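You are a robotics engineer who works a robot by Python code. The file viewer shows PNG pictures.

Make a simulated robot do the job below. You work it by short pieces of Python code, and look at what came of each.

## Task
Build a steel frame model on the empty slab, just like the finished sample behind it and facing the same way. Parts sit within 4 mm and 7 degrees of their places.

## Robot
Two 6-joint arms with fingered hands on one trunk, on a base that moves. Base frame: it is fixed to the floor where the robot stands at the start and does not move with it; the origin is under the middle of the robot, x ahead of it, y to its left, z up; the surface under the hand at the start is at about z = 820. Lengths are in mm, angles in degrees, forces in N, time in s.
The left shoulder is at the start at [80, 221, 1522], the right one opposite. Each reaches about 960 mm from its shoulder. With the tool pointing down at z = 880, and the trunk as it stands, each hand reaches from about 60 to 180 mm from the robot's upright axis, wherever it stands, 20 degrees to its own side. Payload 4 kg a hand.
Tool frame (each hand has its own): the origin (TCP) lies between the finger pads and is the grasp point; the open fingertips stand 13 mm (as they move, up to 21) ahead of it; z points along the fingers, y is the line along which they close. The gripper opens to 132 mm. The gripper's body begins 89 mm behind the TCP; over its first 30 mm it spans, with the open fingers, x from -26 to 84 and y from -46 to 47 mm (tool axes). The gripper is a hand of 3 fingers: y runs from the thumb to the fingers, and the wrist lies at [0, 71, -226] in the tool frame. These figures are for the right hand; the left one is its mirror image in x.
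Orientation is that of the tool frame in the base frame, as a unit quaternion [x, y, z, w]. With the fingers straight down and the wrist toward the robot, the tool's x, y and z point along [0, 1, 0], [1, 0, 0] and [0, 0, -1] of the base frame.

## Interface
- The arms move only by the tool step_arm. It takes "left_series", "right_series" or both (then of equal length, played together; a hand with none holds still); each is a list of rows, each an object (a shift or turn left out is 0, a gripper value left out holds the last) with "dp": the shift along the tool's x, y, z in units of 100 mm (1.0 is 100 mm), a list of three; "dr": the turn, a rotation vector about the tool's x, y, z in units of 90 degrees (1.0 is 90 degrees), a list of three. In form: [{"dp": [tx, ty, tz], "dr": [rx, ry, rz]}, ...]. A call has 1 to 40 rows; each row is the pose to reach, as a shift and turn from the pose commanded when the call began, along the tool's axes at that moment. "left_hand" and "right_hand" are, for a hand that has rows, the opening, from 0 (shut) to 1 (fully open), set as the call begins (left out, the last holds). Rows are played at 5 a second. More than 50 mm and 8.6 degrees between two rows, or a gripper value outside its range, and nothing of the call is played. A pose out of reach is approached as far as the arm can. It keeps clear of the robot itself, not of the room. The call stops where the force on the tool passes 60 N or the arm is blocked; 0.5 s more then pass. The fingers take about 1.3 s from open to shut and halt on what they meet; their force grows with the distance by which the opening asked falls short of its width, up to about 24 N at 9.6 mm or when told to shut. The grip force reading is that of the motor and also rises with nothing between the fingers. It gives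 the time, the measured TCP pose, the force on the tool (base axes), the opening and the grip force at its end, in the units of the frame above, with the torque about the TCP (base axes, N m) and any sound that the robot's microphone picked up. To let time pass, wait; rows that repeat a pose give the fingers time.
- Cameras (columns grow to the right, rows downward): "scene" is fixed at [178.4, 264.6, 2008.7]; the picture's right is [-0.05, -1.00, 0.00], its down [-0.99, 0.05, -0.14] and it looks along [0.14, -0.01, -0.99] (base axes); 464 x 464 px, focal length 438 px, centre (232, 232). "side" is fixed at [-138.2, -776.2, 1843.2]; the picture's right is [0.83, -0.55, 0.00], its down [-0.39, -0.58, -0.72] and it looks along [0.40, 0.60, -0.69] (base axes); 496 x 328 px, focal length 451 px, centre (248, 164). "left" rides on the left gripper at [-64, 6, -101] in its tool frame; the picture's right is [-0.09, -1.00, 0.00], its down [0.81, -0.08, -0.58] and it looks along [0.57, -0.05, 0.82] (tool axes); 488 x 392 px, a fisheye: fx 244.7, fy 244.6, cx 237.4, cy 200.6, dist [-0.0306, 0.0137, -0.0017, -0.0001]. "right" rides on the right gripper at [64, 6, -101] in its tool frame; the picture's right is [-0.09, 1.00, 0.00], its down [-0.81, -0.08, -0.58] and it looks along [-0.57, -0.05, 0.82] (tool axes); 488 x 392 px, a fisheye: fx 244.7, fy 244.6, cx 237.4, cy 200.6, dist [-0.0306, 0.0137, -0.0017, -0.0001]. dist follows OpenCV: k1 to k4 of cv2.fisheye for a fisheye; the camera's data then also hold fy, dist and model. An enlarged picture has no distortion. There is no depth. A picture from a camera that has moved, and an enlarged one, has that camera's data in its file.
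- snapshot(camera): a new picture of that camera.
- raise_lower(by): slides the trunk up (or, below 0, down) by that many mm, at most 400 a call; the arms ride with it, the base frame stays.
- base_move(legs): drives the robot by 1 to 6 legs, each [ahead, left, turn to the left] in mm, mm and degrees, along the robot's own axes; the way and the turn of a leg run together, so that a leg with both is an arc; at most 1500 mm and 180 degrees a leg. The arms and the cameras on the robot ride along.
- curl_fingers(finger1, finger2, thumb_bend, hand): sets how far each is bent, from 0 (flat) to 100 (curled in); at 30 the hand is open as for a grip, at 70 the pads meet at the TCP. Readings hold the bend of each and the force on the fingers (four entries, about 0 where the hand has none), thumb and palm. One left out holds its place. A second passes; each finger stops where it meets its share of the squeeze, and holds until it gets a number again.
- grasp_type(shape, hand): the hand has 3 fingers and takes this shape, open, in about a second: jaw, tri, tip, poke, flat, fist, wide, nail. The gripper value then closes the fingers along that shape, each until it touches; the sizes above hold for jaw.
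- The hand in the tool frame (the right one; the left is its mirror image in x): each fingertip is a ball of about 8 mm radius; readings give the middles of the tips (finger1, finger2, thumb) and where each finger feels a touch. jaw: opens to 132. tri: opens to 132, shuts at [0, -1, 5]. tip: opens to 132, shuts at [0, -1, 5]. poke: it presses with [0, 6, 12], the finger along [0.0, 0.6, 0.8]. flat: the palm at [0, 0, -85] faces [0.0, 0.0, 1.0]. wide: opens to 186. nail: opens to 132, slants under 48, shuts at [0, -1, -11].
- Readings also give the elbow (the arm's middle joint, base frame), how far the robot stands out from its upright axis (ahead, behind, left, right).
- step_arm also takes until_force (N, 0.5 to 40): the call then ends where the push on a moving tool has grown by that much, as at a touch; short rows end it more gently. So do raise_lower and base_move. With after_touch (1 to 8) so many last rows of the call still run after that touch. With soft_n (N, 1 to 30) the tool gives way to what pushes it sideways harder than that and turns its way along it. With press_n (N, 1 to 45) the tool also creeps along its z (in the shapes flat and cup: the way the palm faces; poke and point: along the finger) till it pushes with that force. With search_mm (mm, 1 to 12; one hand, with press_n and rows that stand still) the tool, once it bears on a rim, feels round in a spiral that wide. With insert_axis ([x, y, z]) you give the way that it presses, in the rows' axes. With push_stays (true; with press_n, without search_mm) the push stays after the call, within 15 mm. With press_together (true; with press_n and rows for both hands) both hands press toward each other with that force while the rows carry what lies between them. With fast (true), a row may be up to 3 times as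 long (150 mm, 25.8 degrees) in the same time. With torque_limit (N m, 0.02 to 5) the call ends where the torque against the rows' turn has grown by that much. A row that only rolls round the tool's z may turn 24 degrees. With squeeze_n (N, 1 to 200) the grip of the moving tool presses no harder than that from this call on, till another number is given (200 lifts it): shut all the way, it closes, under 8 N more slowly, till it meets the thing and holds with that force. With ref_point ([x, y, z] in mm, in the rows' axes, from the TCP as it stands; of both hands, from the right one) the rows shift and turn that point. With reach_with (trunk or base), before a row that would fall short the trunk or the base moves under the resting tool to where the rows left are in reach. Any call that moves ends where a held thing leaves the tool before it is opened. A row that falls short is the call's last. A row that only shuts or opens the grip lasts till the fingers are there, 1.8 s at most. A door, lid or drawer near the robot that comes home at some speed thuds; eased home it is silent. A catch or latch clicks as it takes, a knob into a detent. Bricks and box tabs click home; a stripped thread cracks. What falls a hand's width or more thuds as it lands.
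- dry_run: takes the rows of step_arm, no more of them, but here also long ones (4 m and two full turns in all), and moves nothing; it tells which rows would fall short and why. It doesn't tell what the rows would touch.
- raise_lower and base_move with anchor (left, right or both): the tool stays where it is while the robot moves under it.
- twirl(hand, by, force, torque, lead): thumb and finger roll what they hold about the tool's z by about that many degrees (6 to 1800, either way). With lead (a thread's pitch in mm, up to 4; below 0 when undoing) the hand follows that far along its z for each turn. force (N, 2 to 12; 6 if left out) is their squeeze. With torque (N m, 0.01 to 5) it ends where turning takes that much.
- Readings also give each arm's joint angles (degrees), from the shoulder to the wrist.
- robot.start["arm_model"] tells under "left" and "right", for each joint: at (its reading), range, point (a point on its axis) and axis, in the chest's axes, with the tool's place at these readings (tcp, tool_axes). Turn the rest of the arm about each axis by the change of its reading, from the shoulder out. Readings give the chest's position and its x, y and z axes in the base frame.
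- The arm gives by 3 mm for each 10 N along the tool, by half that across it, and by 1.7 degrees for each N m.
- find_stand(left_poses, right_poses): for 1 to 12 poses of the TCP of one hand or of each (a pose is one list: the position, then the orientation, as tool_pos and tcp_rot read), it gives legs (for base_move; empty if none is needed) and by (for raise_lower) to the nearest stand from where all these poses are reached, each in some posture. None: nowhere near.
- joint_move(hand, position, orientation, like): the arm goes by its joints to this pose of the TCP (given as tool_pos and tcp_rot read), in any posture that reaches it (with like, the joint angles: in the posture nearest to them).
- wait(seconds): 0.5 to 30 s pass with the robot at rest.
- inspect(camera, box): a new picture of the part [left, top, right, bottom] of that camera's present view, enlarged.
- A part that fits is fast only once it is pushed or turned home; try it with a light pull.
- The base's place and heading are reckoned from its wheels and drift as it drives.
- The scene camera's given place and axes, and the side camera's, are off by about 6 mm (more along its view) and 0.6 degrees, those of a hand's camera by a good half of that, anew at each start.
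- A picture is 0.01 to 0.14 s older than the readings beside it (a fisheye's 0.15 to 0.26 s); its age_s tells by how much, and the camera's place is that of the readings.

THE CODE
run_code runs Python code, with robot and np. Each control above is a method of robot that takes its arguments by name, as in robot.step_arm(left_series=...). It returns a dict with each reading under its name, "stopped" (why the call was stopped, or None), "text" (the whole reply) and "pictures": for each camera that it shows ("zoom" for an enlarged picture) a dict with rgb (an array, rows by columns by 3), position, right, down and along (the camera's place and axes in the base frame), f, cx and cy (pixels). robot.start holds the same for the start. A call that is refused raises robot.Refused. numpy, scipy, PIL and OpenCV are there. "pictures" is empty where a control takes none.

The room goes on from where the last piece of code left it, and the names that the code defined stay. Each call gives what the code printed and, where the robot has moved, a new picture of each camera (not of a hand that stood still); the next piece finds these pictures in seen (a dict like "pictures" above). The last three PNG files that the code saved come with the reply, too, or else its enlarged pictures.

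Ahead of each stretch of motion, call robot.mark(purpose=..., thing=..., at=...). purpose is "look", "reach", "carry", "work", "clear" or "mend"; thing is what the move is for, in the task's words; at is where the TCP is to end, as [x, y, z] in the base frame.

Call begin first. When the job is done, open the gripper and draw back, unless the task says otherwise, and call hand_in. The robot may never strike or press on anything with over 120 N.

Request:
begin()

```text
The code runs in /workdir/runs/start0.
time: 0.0
left_tool_pos: [590.7, 92.3, 991.4]
left_tcp_rot: [0.685, 0.685, 0.126, 0.214]
left_force: [0.2, -0.3, 0.4]
left_moment: [-0.05, 0.02, 0.01]
left_finger_gap: 132.0
left_grip_force: 0.0
left_shape: jaw
left_bend: [30.0, 30.0, 30.0]
left_finger forces: [0.1, 0.0, 0.0, 0.1, 0.1, 0.1]
left_fingertips: [[-11.8, 73.4, 4.5], [12.0, 74.4, 4.9], [-0.1, -74.5, 3.5]]
left_joint angles: [-12.3, 15.1, 0.0, 90.2, 9.7, -115.4, 13.3]
left_elbow: [212.3, 191.1, 1167.7]
right_tool_pos: [650.8, -17.0, 1030.4]
right_tcp_rot: [0.707, 0.707, 0.0, 0.001]
right_force: [-0.3, 0.1, 0.3]
right_moment: [0.01, -0.01, 0.02]
right_finger_gap: 131.6
right_grip_force: 0.1
right_shape: jaw
right_bend: [30.0, 30.0, 30.0]
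right_finger forces: [0.1, 0.0, 0.1, 0.1, 0.1, 0.0]
right_fingertips: [[13.0, 74.0, 4.5], [-11.9, 73.6, 5.2], [0.1, -74.9, 4.2]]
right_joint angles: [-17.7, 60.3, 0.0, 17.1, 12.4, -115.4, 19.2]
right_elbow: [407.1, -116.1, 1367.6]
trunk travel left (down, up): [-774.0, 66.0]
robot x, y, heading: [-0.8, 2.2, -0.2]
stands out: [786.0, 290.0, 307.0, 310.0]
chest position: [6.3, 0.8, 1521.5]
chest axes: [[1.0, 0.0, -0.0033], [0.0, 1.0, -0.0004], [0.0033, 0.0004, 1.0]]
at 0 s; pictures: scene, right, left, side
```

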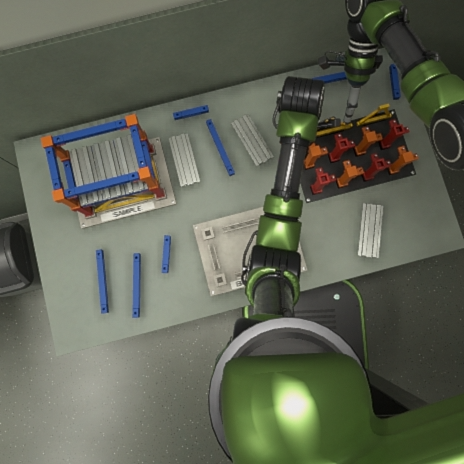

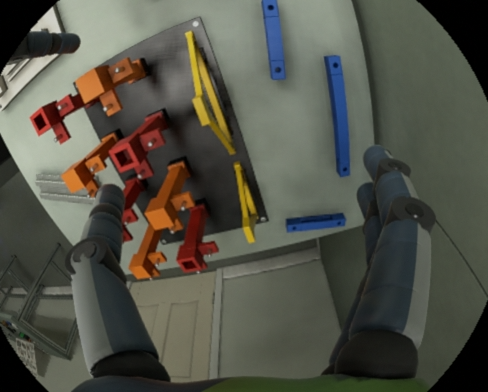

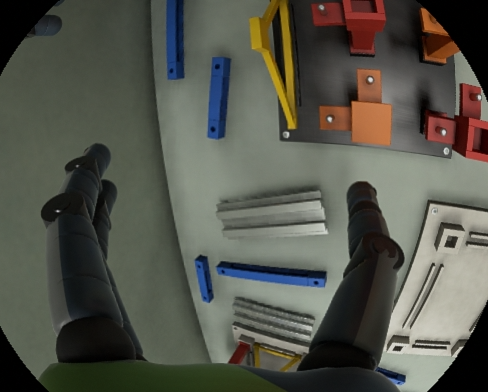

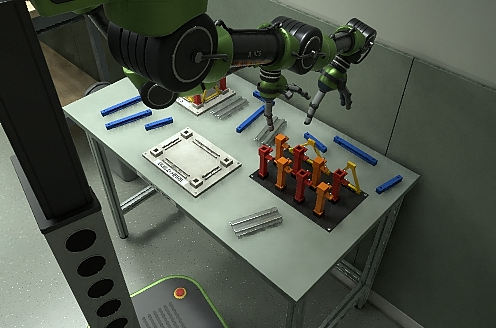

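```python
import numpy as np, cv2, os
from PIL import Image
print(os.getcwd())
print({k:v for k,v in robot.start.items() if k not in ('pictures','text')})
for k,v in robot.start['pictures'].items():
    print(k,{a:b for a,b in v.items() if a!='rgb'})
r=robot.inspect(camera='scene',box=[30,100,190,240])
print(r['text'])
print({a:b for a,b in r['pictures']['zoom'].items() if a!='rgb'}, r['pictures']['zoom']['rgb'].shape)
r=robot.inspect(camera='side',box=[130,110,260,220])
r=robot.inspect(camera='side',box=[240,110,410,250])
```

```text
/workdir/runs/start0
{'stopped': None, 'time': 0.0, 'left_tool_pos': [590.7, 92.3, 991.4], 'left_tcp_rot': [0.685, 0.685, 0.126, 0.214], 'left_force': [0.2, -0.3, 0.4], 'left_moment': [-0.05, 0.02, 0.01], 'left_finger_gap': 132.0, 'left_grip_force': 0.0, 'left_shape': 'jaw', 'left_bend': [30.0, 30.0, 30.0], 'left_finger forces': [0.1, 0.0, 0.0, 0.1, 0.1, 0.1], 'left_fingertips': [[-11.8, 73.4, 4.5], [12.0, 74.4, 4.9], [-0.1, -74.5, 3.5]], 'left_joint angles': [-12.3, 15.1, 0.0, 90.2, 9.7, -115.4, 13.3], 'left_elbow': [212.3, 191.1, 1167.7], 'right_tool_pos': [650.8, -17.0, 1030.4], 'right_tcp_rot': [0.707, 0.707, 0.0, 0.001], 'right_force': [-0.3, 0.1, 0.3], 'right_moment': [0.01, -0.01, 0.02], 'right_finger_gap': 131.6, 'right_grip_force': 0.1, 'right_shape': 'jaw', 'right_bend': [30.0, 30.0, 30.0], 'right_finger forces': [0.1, 0.0, 0.1, 0.1, 0.1, 0.0], 'right_fingertips': [[13.0, 74.0, 4.5], [-11.9, 73.6, 5.2], [0.1, -74.9, 4.2]], 'right_joint angles': [-17.7, 60.3, 0.0, 17.1, 12.4, -115.4, 19.2], 'right_elbow': [407.1, -116.1, 1367.6], 'trunk travel left (down, up)': [-774.0, 66.0], 'robot x, y, heading': [-0.8, 2.2, -0.2], 'stands out': [786.0, 290.0, 307.0, 310.0], 'chest position': [6.3, 0.8, 1521.5], 'chest axes': [[1.0, 0.0, -0.0033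], [0.0, 1.0, -0.0004], [0.0033, 0.0004, 1.0]], 'arm_model': {'left': {'at': [-12.31, 15.05, 0.0, 90.2, 9.71, -115.38, 13.3], 'range': [[-107.0, 107.0], [-66.0, 124.0], [0.0, 0.0], [2.0, 147.0], [-164.0, 164.0], [-115.0, 115.0], [-172.0, 172.0]], 'point': [[74.6, 220.2, 104.1], [74.9, 220.3, 0.5], [103.8, 214.1, -108.1], [207.1, 191.8, -351.4], [320.0, 167.2, -358.8], [539.0, 119.4, -296.9], [524.7, 111.6, -365.0]], 'axis': [[-0.0033, -0.0004, 1.0], [-0.2131, -0.977, -0.0011], [0.0, 0.0, 0.0], [-0.2131, -0.977, -0.0011], [-0.9417, 0.2057, -0.2662], [-0.254, -0.9536, 0.1615], [0.2044, 0.1103, 0.9727]], 'slides': [False, False, False, False, False, False, False], 'tcp': [583.3, 90.4, -527.4], 'tool_axes': [[0.0298, 0.9925, -0.1188], [0.8809, 0.0301, 0.4723], [0.4724, -0.1187, -0.8734]]}, 'right': {'at': [-17.68, 60.31, 0.0, 17.11, 12.44, -115.44, 19.15], 'range': [[-107.0, 107.0], [-66.0, 124.0], [0.0, 0.0], [2.0, 147.0], [-164.0, 164.0], [-115.0, 115.0], [-172.0, 172.0]], 'point': [[74.6, -221.4, 103.9], [74.9, -221.4, 0.3], [168.2, -191.7, -55.1], [403.7, -116.7, -151.3], [497.8, -86.8, -211.9], [714.3, -17.8, -261.8], [669.5, -17.8, -315.6]], 'axis': [[0.0033, 0.0004, -1.0], [0.3036, -0.9528, 0.0007], [0.0, 0.0, 0.0], [0.3036, -0.9528, 0.0007], [0.9306, 0.2964, -0.2146], [0.2525, -0.9446, -0.2098], [-0.6389, 0.0001, -0.7693]], 'slides': [False, False, False, False, False, False, False], 'tcp': [644.7, -17.8, -487.7], 'tool_axes': [[-0.0001, 1.0, 0.0002], [1.0, 0.0001, 0.0051], [0.0051, 0.0002, -1.0]]}}}
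scene {'position': array([ 178.4,  264.6, 2008.7]), 'right': array([-0.0506, -0.9987,  0.    ]), 'down': array([-0.9884,  0.0501, -0.1433]), 'along': array([ 0.1431, -0.0073, -0.9897]), 'f': 438.1, 'cx': 232.0, 'cy': 232.0, 'age_s': 0.122}
right {'position': array([ 657.3,   46.8, 1130.2]), 'right': array([ 0.9957, -0.0925, -0.0019]), 'down': array([-0.0745, -0.8143,  0.5756]), 'along': array([-0.0549, -0.573 , -0.8178]), 'f': 244.7, 'cx': 237.4, 'cy': 200.6, 'fy': 244.6, 'dist': array([-0.0306,  0.0137, -0.0017, -0.0001]), 'model': 'fisheye', 'age_s': 0.177}
left {'position': array([ 545.6,   39.8, 1089.3]), 'right': array([-0.8832, -0.1214, -0.453 ]), 'down': array([-0.3108,  0.8749,  0.3716]), 'along': array([ 0.3512,  0.4689, -0.8104]), 'f': 244.7, 'cx': 237.4, 'cy': 200.6, 'fy': 244.6, 'dist': array([-0.0306,  0.0137, -0.0017, -0.0001]), 'model': 'fisheye', 'age_s': 0.172}
side {'position': array([-138.2, -776.2, 1843.2]), 'right': array([ 0.832 , -0.5548,  0.    ]), 'down': array([-0.3853, -0.5777, -0.7196]), 'along': array([ 0.3992,  0.5987, -0.6944]), 'f': 450.6, 'cx': 248.0, 'cy': 164.0, 'age_s': 0.11}
2.90 times; it has an f, cx and cy of its own
{'position': array([ 178.4,  264.6, 2008.7]), 'right': array([-0.0506, -0.9987,  0.    ]), 'down': array([-0.9884,  0.0501, -0.1433]), 'along': array([ 0.1431, -0.0073, -0.9897]), 'f': 1270.6, 'cx': 585.8, 'cy': 411.8, 'age_s': 0.122} (464, 464, 3)
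at 0 s; pictures: 002_zoom.png, 003_zoom.png, 004_zoom.png
```

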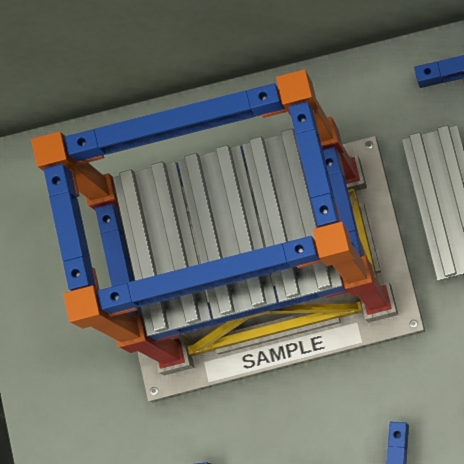

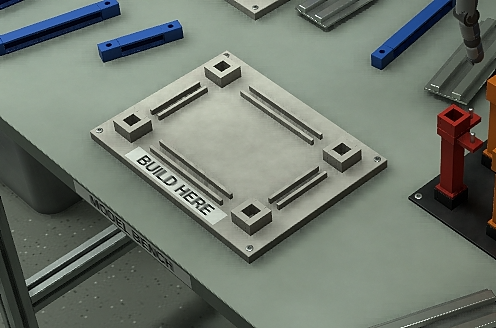

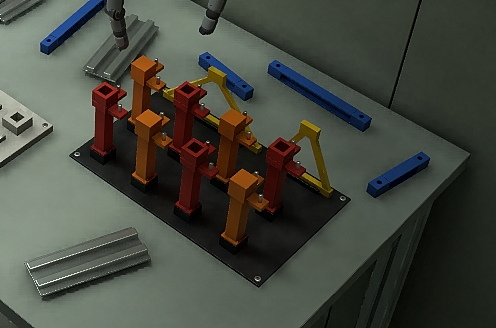

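```python
r=robot.inspect(camera='scene',box=[35,105,115,185])
r=robot.inspect(camera='scene',box=[100,105,180,185])
r=robot.inspect(camera='scene',box=[65,160,180,235])
```

```text
at 0 s; pictures: 005_zoom.png, 006_zoom.png, 007_zoom.png
```

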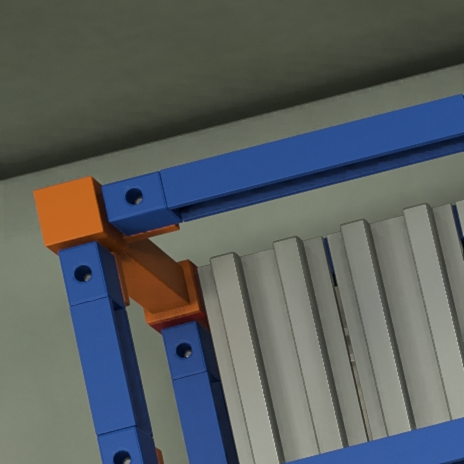

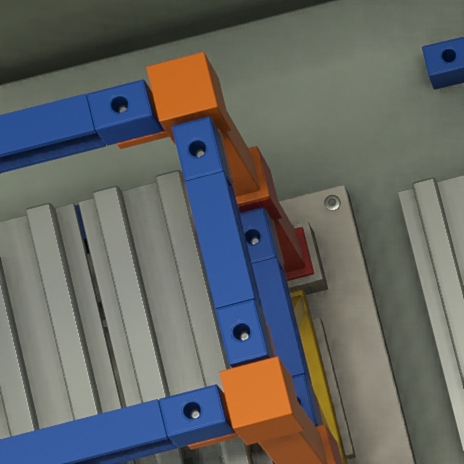

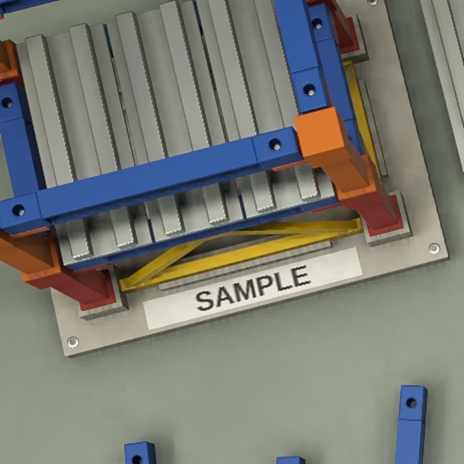

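```python
r=robot.inspect(camera='side',box=[165,70,255,125])
r=robot.inspect(camera='side',box=[250,125,335,185])
r=robot.inspect(camera='side',box=[290,155,375,235])
```

```text
at 0 s; pictures: 008_zoom.png, 009_zoom.png, 010_zoom.png
```

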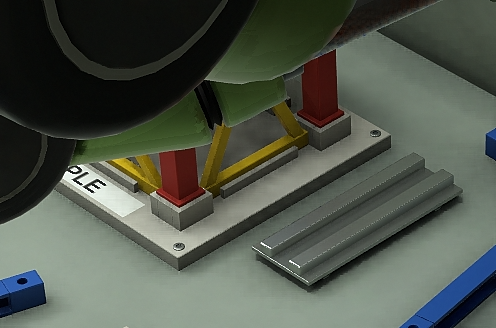

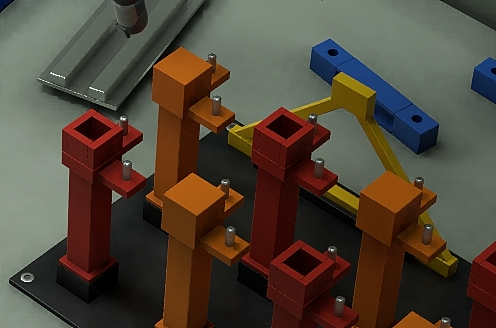

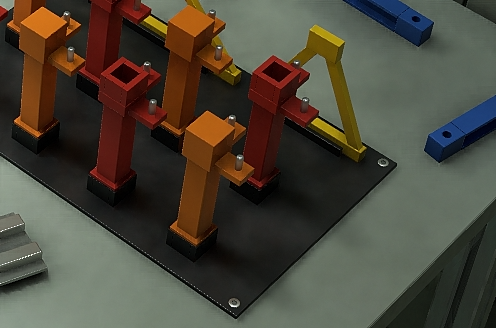

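```python
r=robot.inspect(camera='scene',box=[295,90,425,210])
r=robot.inspect(camera='scene',box=[160,90,290,200])
r=robot.inspect(camera='scene',box=[80,220,200,330])
```

```text
at 0 s; pictures: 011_zoom.png, 012_zoom.png, 013_zoom.png
```

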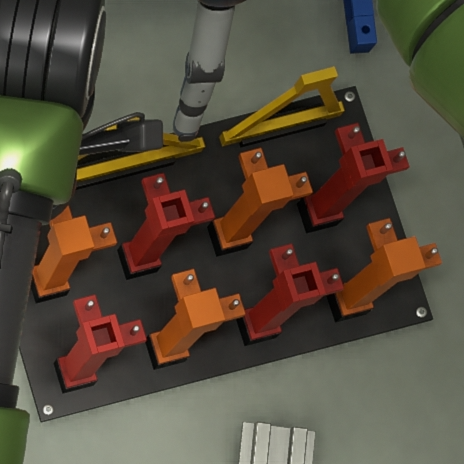

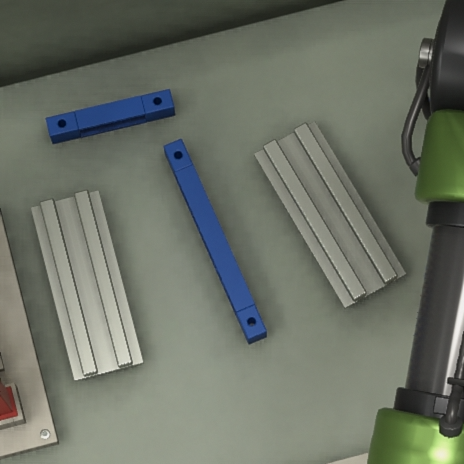

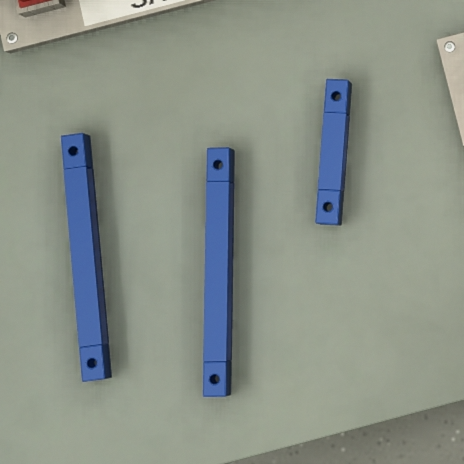

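```python
from scipy.spatial.transform import Rotation as Rot
from scipy.optimize import least_squares
import pickle, time, json
np.set_printoptions(precision=2,suppress=True,linewidth=160)
def camR(c):
    R=np.array([c['right'],c['down'],c['along']],float)
    u,s,vt=np.linalg.svd(R); return u@vt
def ray(c,uv):
    uv=np.atleast_2d(np.array(uv,float))
    x=(uv[:,0]-c['cx'])/c['f']; y=(uv[:,1]-c['cy'])/c.get('fy',c['f'])
    if c.get('model')=='fisheye':
        td=np.hypot(x,y); t=td.copy(); k=c['dist']
        for _ in range(20):
            t=td/(1+k[0]*t**2+k[1]*t**4+k[2]*t**6+k[3]*t**8)
        s=np.sin(t)/np.maximum(td,1e-9)
        d=np.c_[x*s,y*s,np.cos(t)]
    else:
        d=np.c_[x,y,np.ones(len(x))]; d/=np.linalg.norm(d,axis=1)[:,None]
    return d@camR(c)
def proj(c,P):
    P=np.atleast_2d(np.array(P,float)); q=(P-np.array(c['position']))@camR(c).T
    if c.get('model')=='fisheye':
        r=np.hypot(q[:,0],q[:,1]); t=np.arctan2(r,q[:,2]); k=c['dist']
        td=t*(1+k[0]*t**2+k[1]*t**4+k[2]*t**6+k[3]*t**8); s=td/np.maximum(r,1e-9)
        return np.c_[c['cx']+c['f']*q[:,0]*s,c['cy']+c['fy']*q[:,1]*s]
    return np.c_[c['cx']+c['f']*q[:,0]/q[:,2],c['cy']+c.get('fy',c['f'])*q[:,1]/q[:,2]]
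def onz(c,uv,z):
    d=ray(c,uv); p=np.array(c['position']); t=(z-p[2])/d[:,2]; return p+d*t[:,None]
S0=robot.start['pictures']
print(onz(S0['scene'],[[250,252],[120,185],[360,160],[102,281],[137,285],[166,254],[371,230],[395,82],[191,112]],820))
Z={}
def zoom(name,cam,box):
    r=robot.inspect(camera=cam,box=[int(b) for b in box]); Z[name]=r['pictures']['zoom']; return Z[name]
z=zoom('r0a','right',[20,10,270,280]); print({a:b for a,b in z.items() if a!='rgb'},z['rgb'].shape)
z=zoom('l0a','left',[260,0,488,180]); print({a:b for a,b in z.items() if a!='rgb'},z['rgb'].shape)
z=zoom('l0b','left',[190,170,360,370])
```

```text
[[ 292.84  209.69  820.  ]
 [ 498.15  560.67  820.  ]
 [ 536.15 -113.5   820.  ]
 [ 234.63  612.9   820.  ]
 [ 219.13  518.8   820.  ]
 [ 298.95  438.33  820.  ]
 [ 336.52 -125.27  820.  ]
 [ 763.13 -235.86  820.  ]
 [ 701.92  355.24  820.  ]]
{'position': array([ 657.3,   46.8, 1130.2]), 'right': array([ 1.  , -0.09, -0.  ]), 'down': array([-0.07, -0.81,  0.58]), 'along': array([-0.05, -0.57, -0.82]), 'f': 185.0, 'cx': 396.4, 'cy': 396.4, 'age_s': 0.177} (488, 488, 3)
{'position': array([ 545.6,   39.8, 1089.3]), 'right': array([-0.88, -0.12, -0.45]), 'down': array([-0.31,  0.87,  0.37]), 'along': array([ 0.35,  0.47, -0.81]), 'f': 236.9, 'cx': -20.2, 'cy': 507.8, 'age_s': 0.172} (488, 488, 3)
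at 0 s; pictures: 014_zoom.png, 015_zoom.png, 016_zoom.png
```

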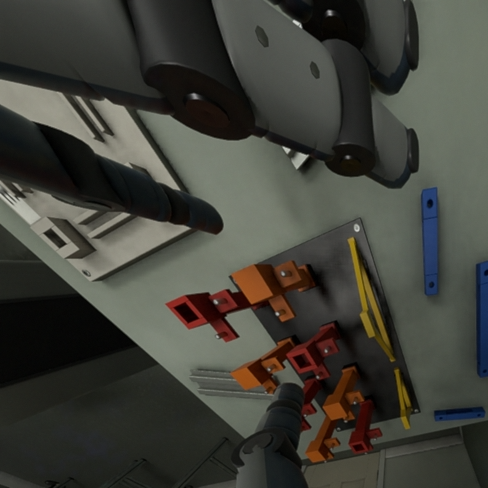

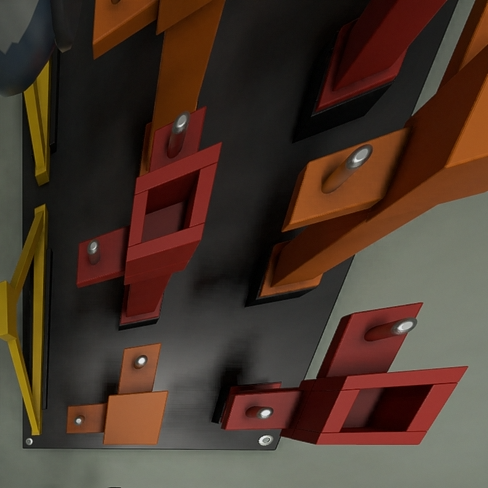

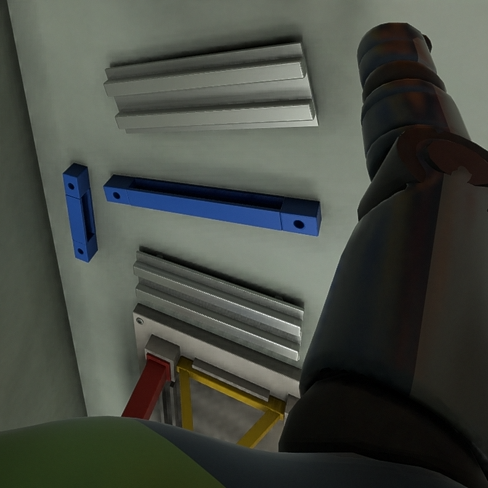

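```python
def mosaic(cam,box,tw,th,scale=6):
    # pinhole mosaic of a fixed camera, with the same axes
    base=S0[cam]; x0,y0,x1,y1=box
    W=int((x1-x0)*scale);H=int((y1-y0)*scale)
    c={k:base[k] for k in ('position','right','down','along')}
    c['f']=base['f']*scale; c['cx']=(base['cx']-x0)*scale; c['cy']=(base['cy']-y0)*scale
    out=np.zeros((H,W,3),np.uint8)
    Hh,Ww=base['rgb'].shape[:2]
    for y in range(y0,y1,th-2):
        for x in range(x0,x1,tw-2):
            xx=min(x,Ww-tw); yy=min(y,Hh-th)
            z=robot.inspect(camera=cam,box=[xx,yy,xx+tw,yy+th])['pictures']['zoom']
            s=c['f']/z['f']
            M=np.array([[s,0,c['cx']-s*z['cx']+0.5*(s-1)],[0,s,c['cy']-s*z['cy']+0.5*(s-1)]])
            im=cv2.warpAffine(z['rgb'],M,(W,H),flags=cv2.INTER_CUBIC)
            m=np.zeros(z['rgb'].shape[:2],np.uint8); m[3:-3,3:-3]=255
            m=cv2.warpAffine(m,M,(W,H),flags=cv2.INTER_NEAREST)>0
            out[m]=im[m]
    c['rgb']=out; return c
t=time.time()
MS0=mosaic('scene',[10,55,460,360],77,77)
print(time.time()-t)
MD0=mosaic('side',[90,70,420,260],82,54)
print(time.time()-t)
def save(name,rgb): Image.fromarray(rgb).save(name)
save('MS0.png',MS0['rgb']); save('MD0.png',MD0['rgb'])
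pickle.dump((MS0,MD0),open('m0.pkl','wb'))
```

```text
17.077499866485596
25.611984968185425
at 0 s; pictures: MD0.png
```

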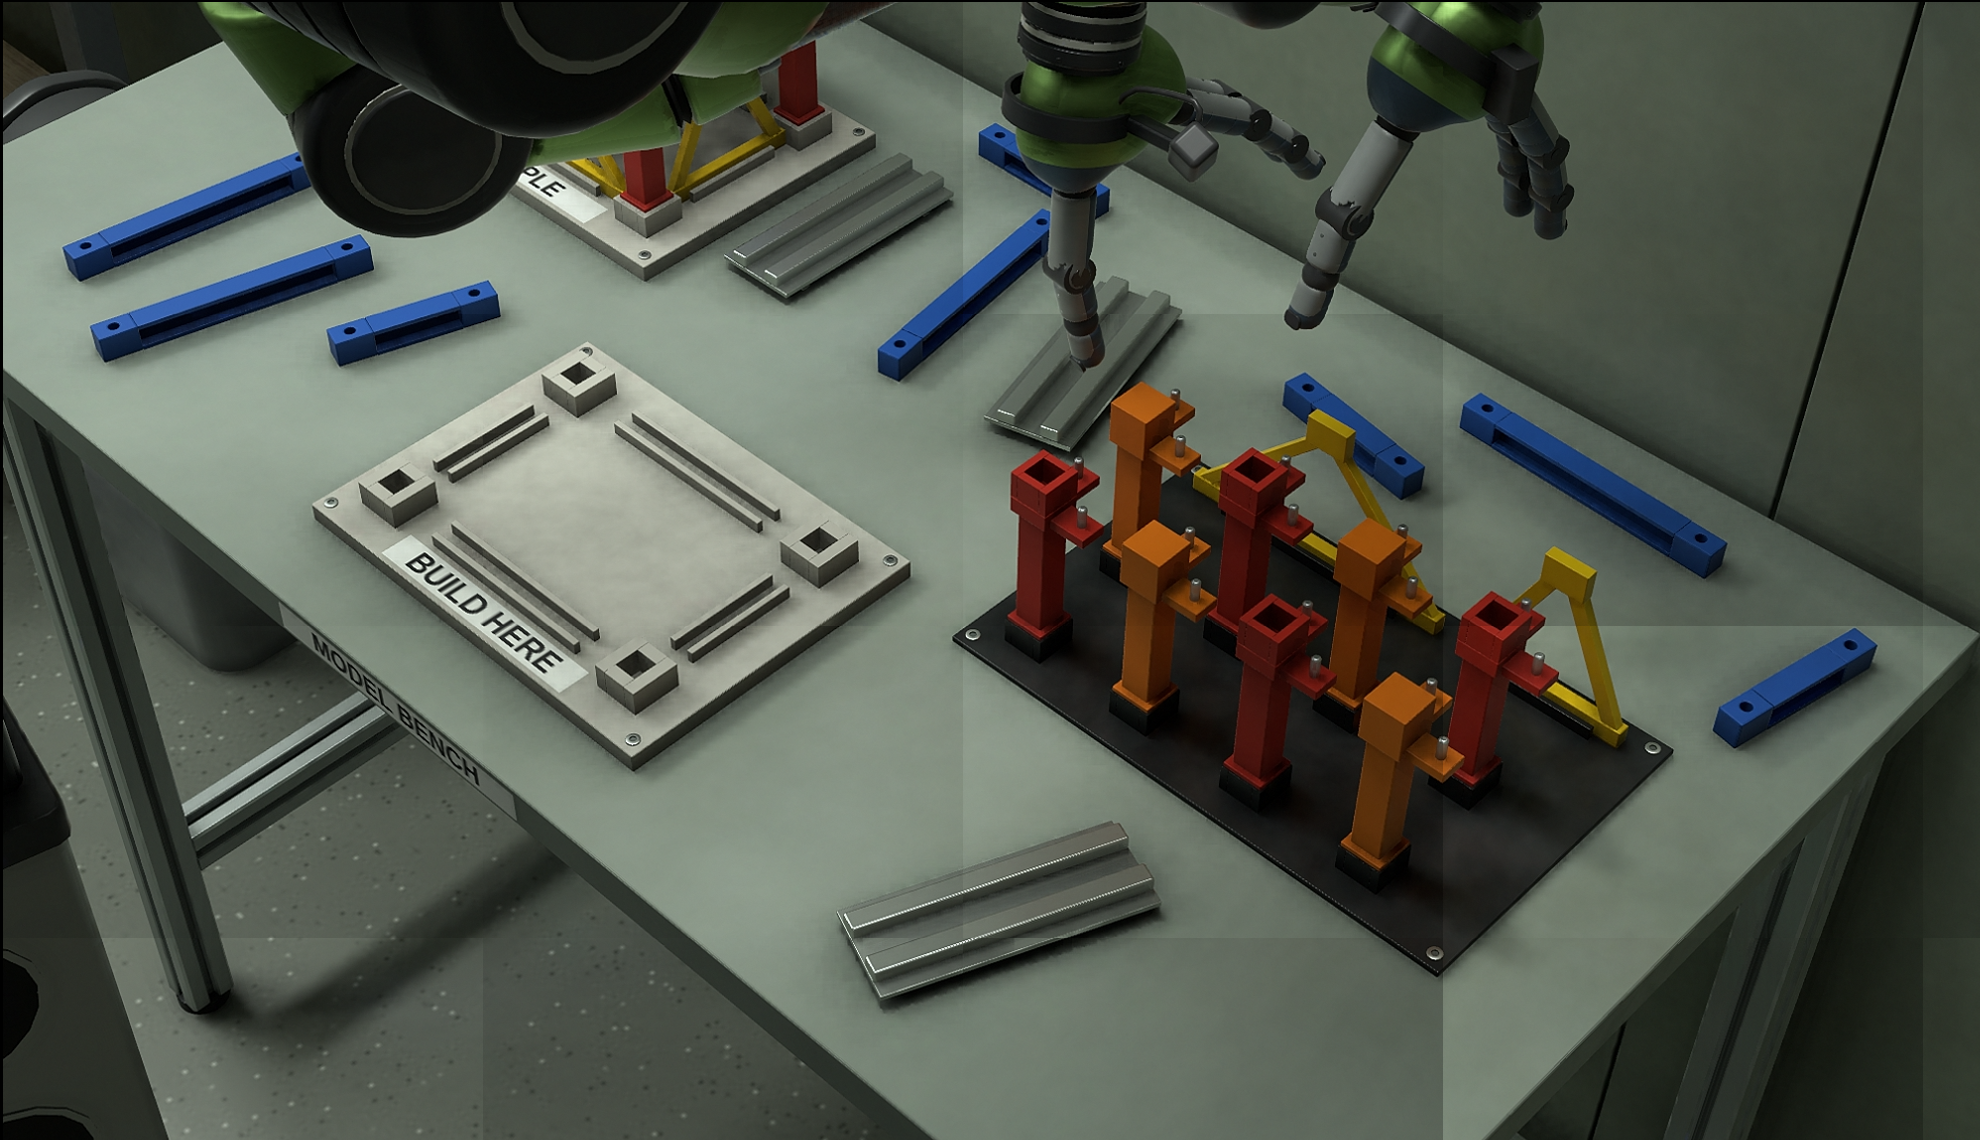

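```python
save('a.png',MS0['rgb'][200:1700,100:1500]); save('b.png',MS0['rgb'][0:1500,1100:2600])
```

```text
at 0 s; pictures: a.png, b.png
```

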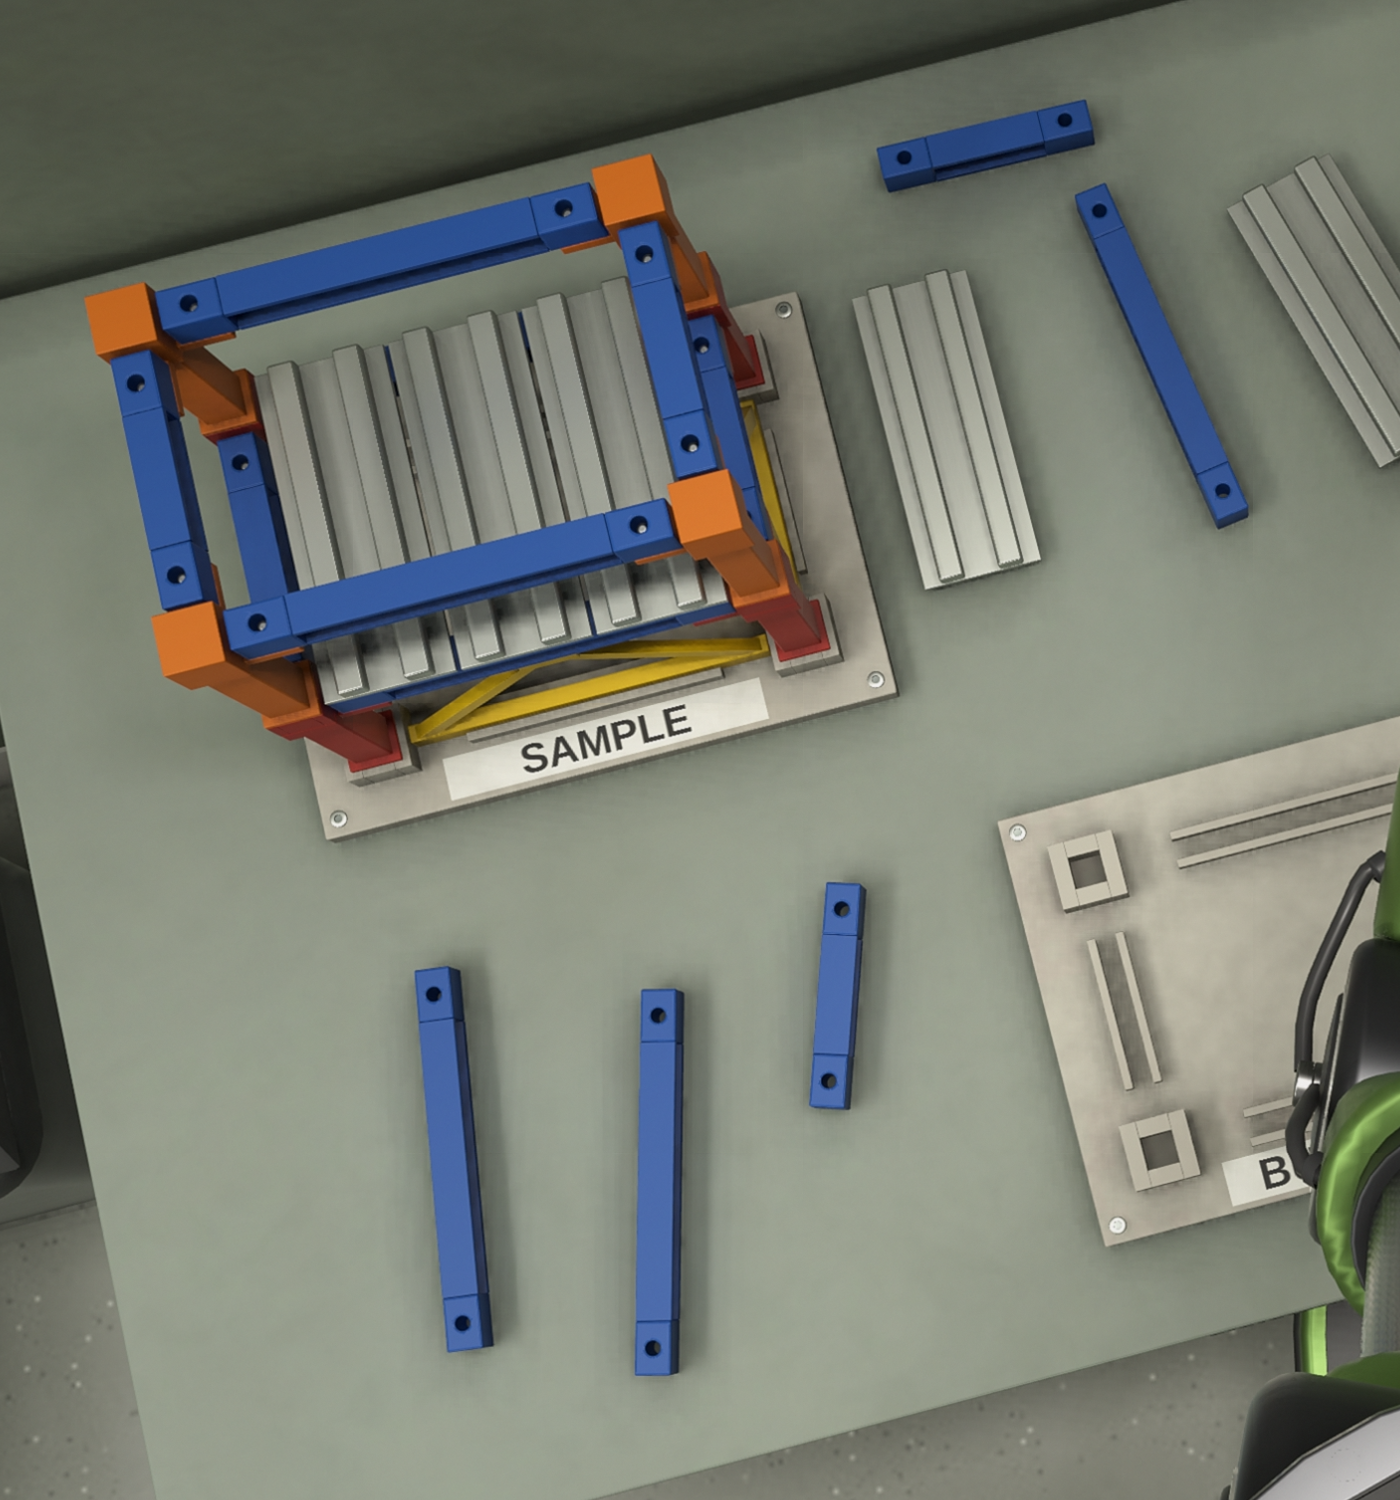

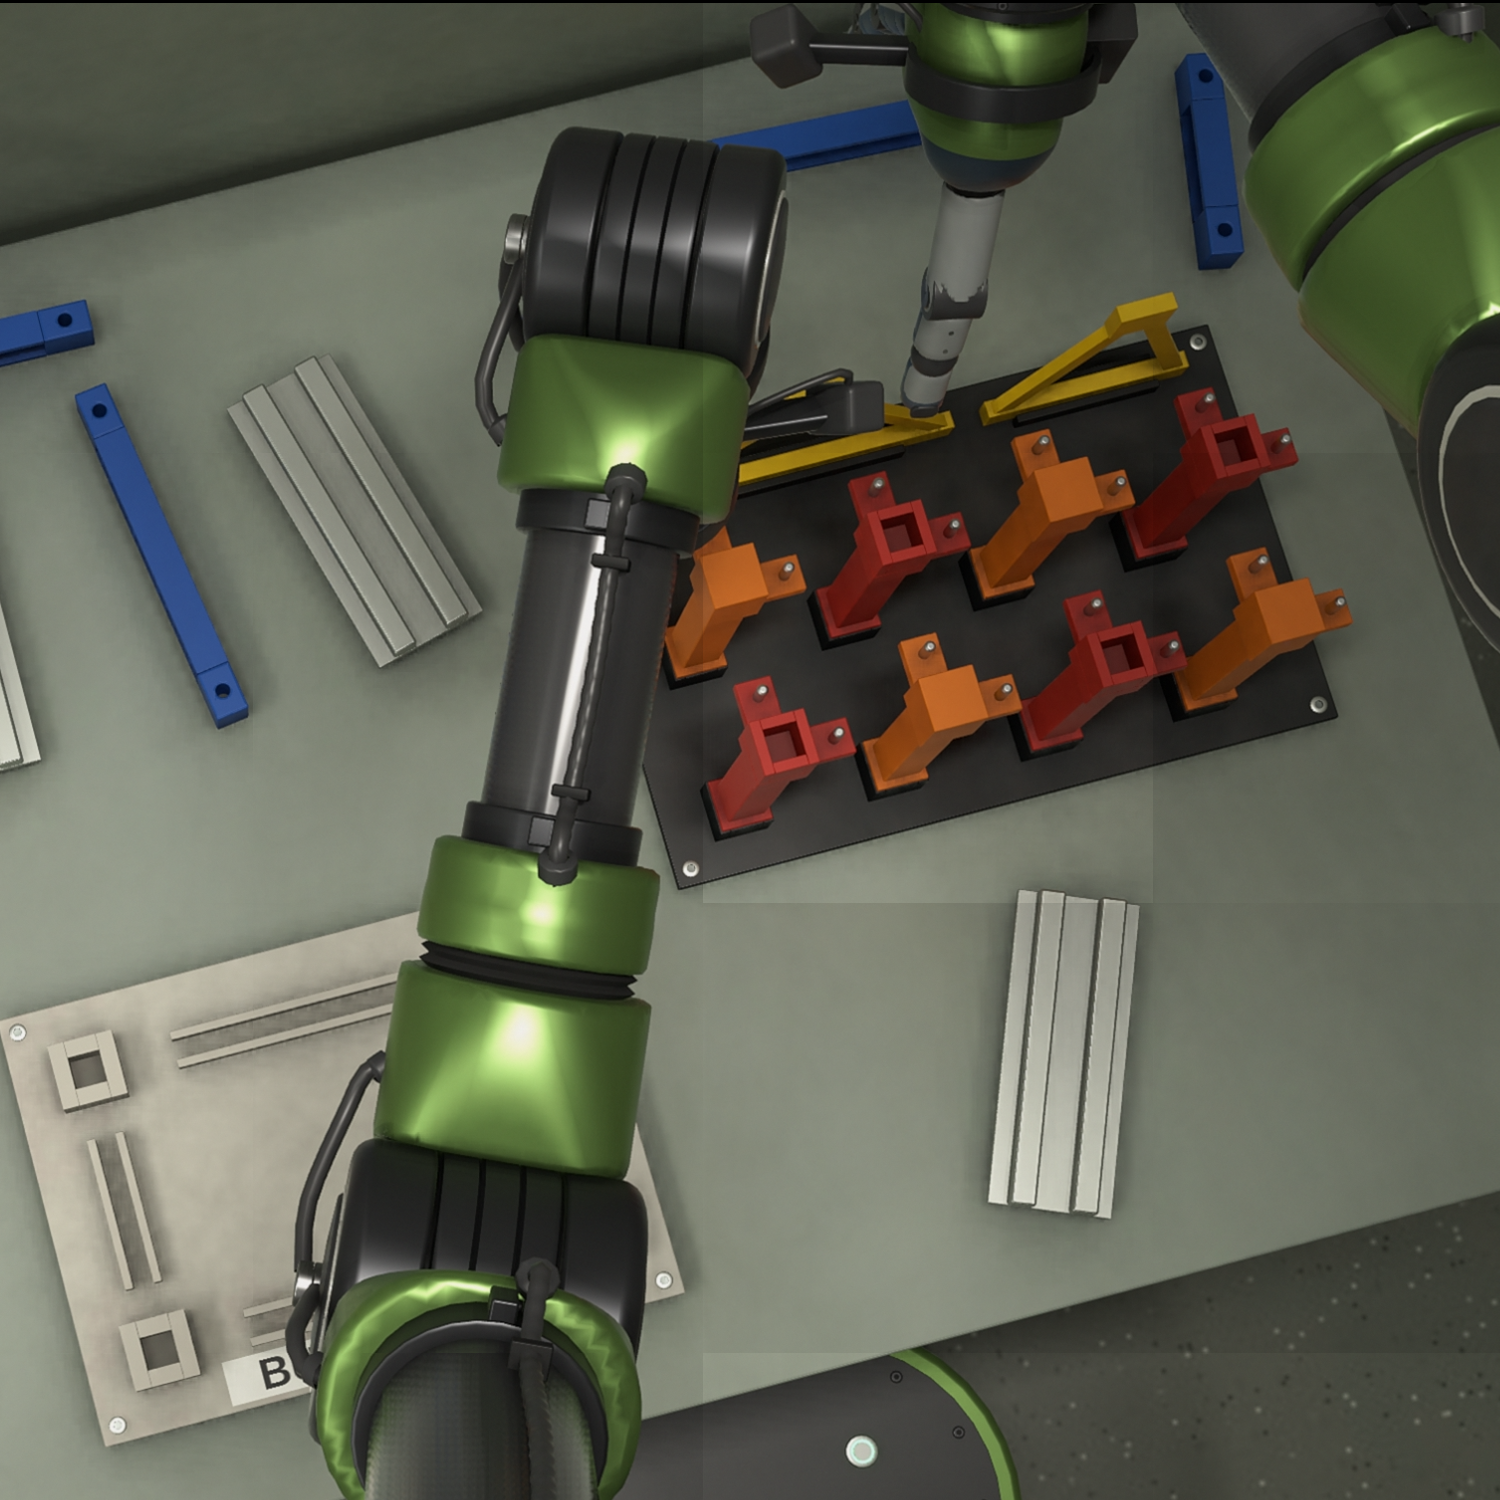

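```python
AM=robot.start['arm_model']
JI=[0,1,3,4,5,6]
def fk_chest(h,q,full=False):
    m=AM[h]; R=np.eye(3); p=np.zeros(3); pts=[]; axs=[]
    for i in range(7):
        a=np.array(m['axis'][i],float); pt=np.array(m['point'][i],float)
        pts.append(R@pt+p); axs.append(R@a)
        if i==2: continue
        a=a/np.linalg.norm(a); th=np.radians(q[i]-m['at'][i])
        K=np.array([[0,-a[2],a[1]],[a[2],0,-a[0]],[-a[1],a[0],0]])
        Ri=np.eye(3)+np.sin(th)*K+(1-np.cos(th))*K@K
        p=p+R@(pt-Ri@pt); R=R@Ri
    T=np.array(m['tool_axes']).T; u,s,vt=np.linalg.svd(T); T=u@vt
    if full: return R@np.array(m['tcp'])+p,R@T,np.array(pts),np.array(axs)
    return R@np.array(m['tcp'])+p,R@T
for h in ('left','right'):
    p,R,pts,axs=fk_chest(h,[0,0,0,0,0,0,0],True)
    print(h,p,'\n',R,'\n',pts,'\n',axs)
    print('wrist in tool',R.T@(pts[5]-p),'j7 pt',R.T@(pts[6]-p),'axis',R.T@axs[6])
print(robot.find_stand(left_poses=[[293,210,900,0.707,0.707,0,0]]))
print(robot.find_stand(left_poses=[[293,210,900,0.707,-0.707,0,0]]))
print(robot.find_stand(left_poses=[[293,210,900,1,0,0,0]]))
print(robot.find_stand(left_poses=[[293,210,900,0,1,0,0]]))
```

```text
left [ 169.1   220.58 -934.56] 
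 [[-0.    0.76  0.65]
 [ 1.   -0.    0.  ]
 [ 0.    0.65 -0.76]] 
 [[  74.6   220.2   104.1 ]
 [  74.89  220.29    0.5 ]
 [  75.25  220.32 -112.05]
 [ 114.17  220.39 -374.44]
 [  76.66  220.44 -483.98]
 [  77.46  220.57 -716.52]
 [  77.73  220.53 -786.54]] 
 [[-0. -0.  1.]
 [ 0. -1. -0.]
 [ 0.  0.  0.]
 [ 0. -1. -0.]
 [-0. -0.  1.]
 [ 0. -1. -0.]
 [-0. -0.  1.]]
wrist in tool [   0.08   70.71 -225.69] j7 pt [   0.     25.72 -172.03] axis [ 0.    0.64 -0.77]
right [ 168.8  -221.04 -934.7 ] 
 [[ 0.    0.76  0.65]
 [ 1.   -0.    0.  ]
 [ 0.    0.65 -0.76]] 
 [[  74.6  -221.4   103.9 ]
 [  74.89 -221.39    0.3 ]
 [  75.26 -221.34 -112.2 ]
 [ 114.12 -221.23 -374.55]
 [  76.48 -221.23 -484.12]
 [  77.27 -221.1  -716.76]
 [  77.42 -221.05 -786.77]] 
 [[ 0.  0. -1.]
 [-0. -1. -0.]
 [ 0.  0.  0.]
 [-0. -1. -0.]
 [ 0.  0. -1.]
 [-0. -1. -0.]
 [ 0.  0. -1.]]
wrist in tool [   0.01   70.75 -225.54] j7 pt [   0.03   25.68 -171.97] axis [ 0.   -0.64  0.77]
{'stopped': None, 'text': 'legs: [[150.0, 150.0, 0.0]]\nby: 0.0', 'legs': [[150.0, 150.0, 0.0]], 'by': 0.0, 'pictures': {}}
{'stopped': None, 'text': 'legs: []\nby: 0.0', 'legs': [], 'by': 0.0, 'pictures': {}}
{'stopped': None, 'text': 'legs: []\nby: 0.0', 'legs': [], 'by': 0.0, 'pictures': {}}
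{'stopped': None, 'text': 'legs: []\nby: 0.0', 'legs': [], 'by': 0.0, 'pictures': {}}
at 0 s; pictures: scene, side
```

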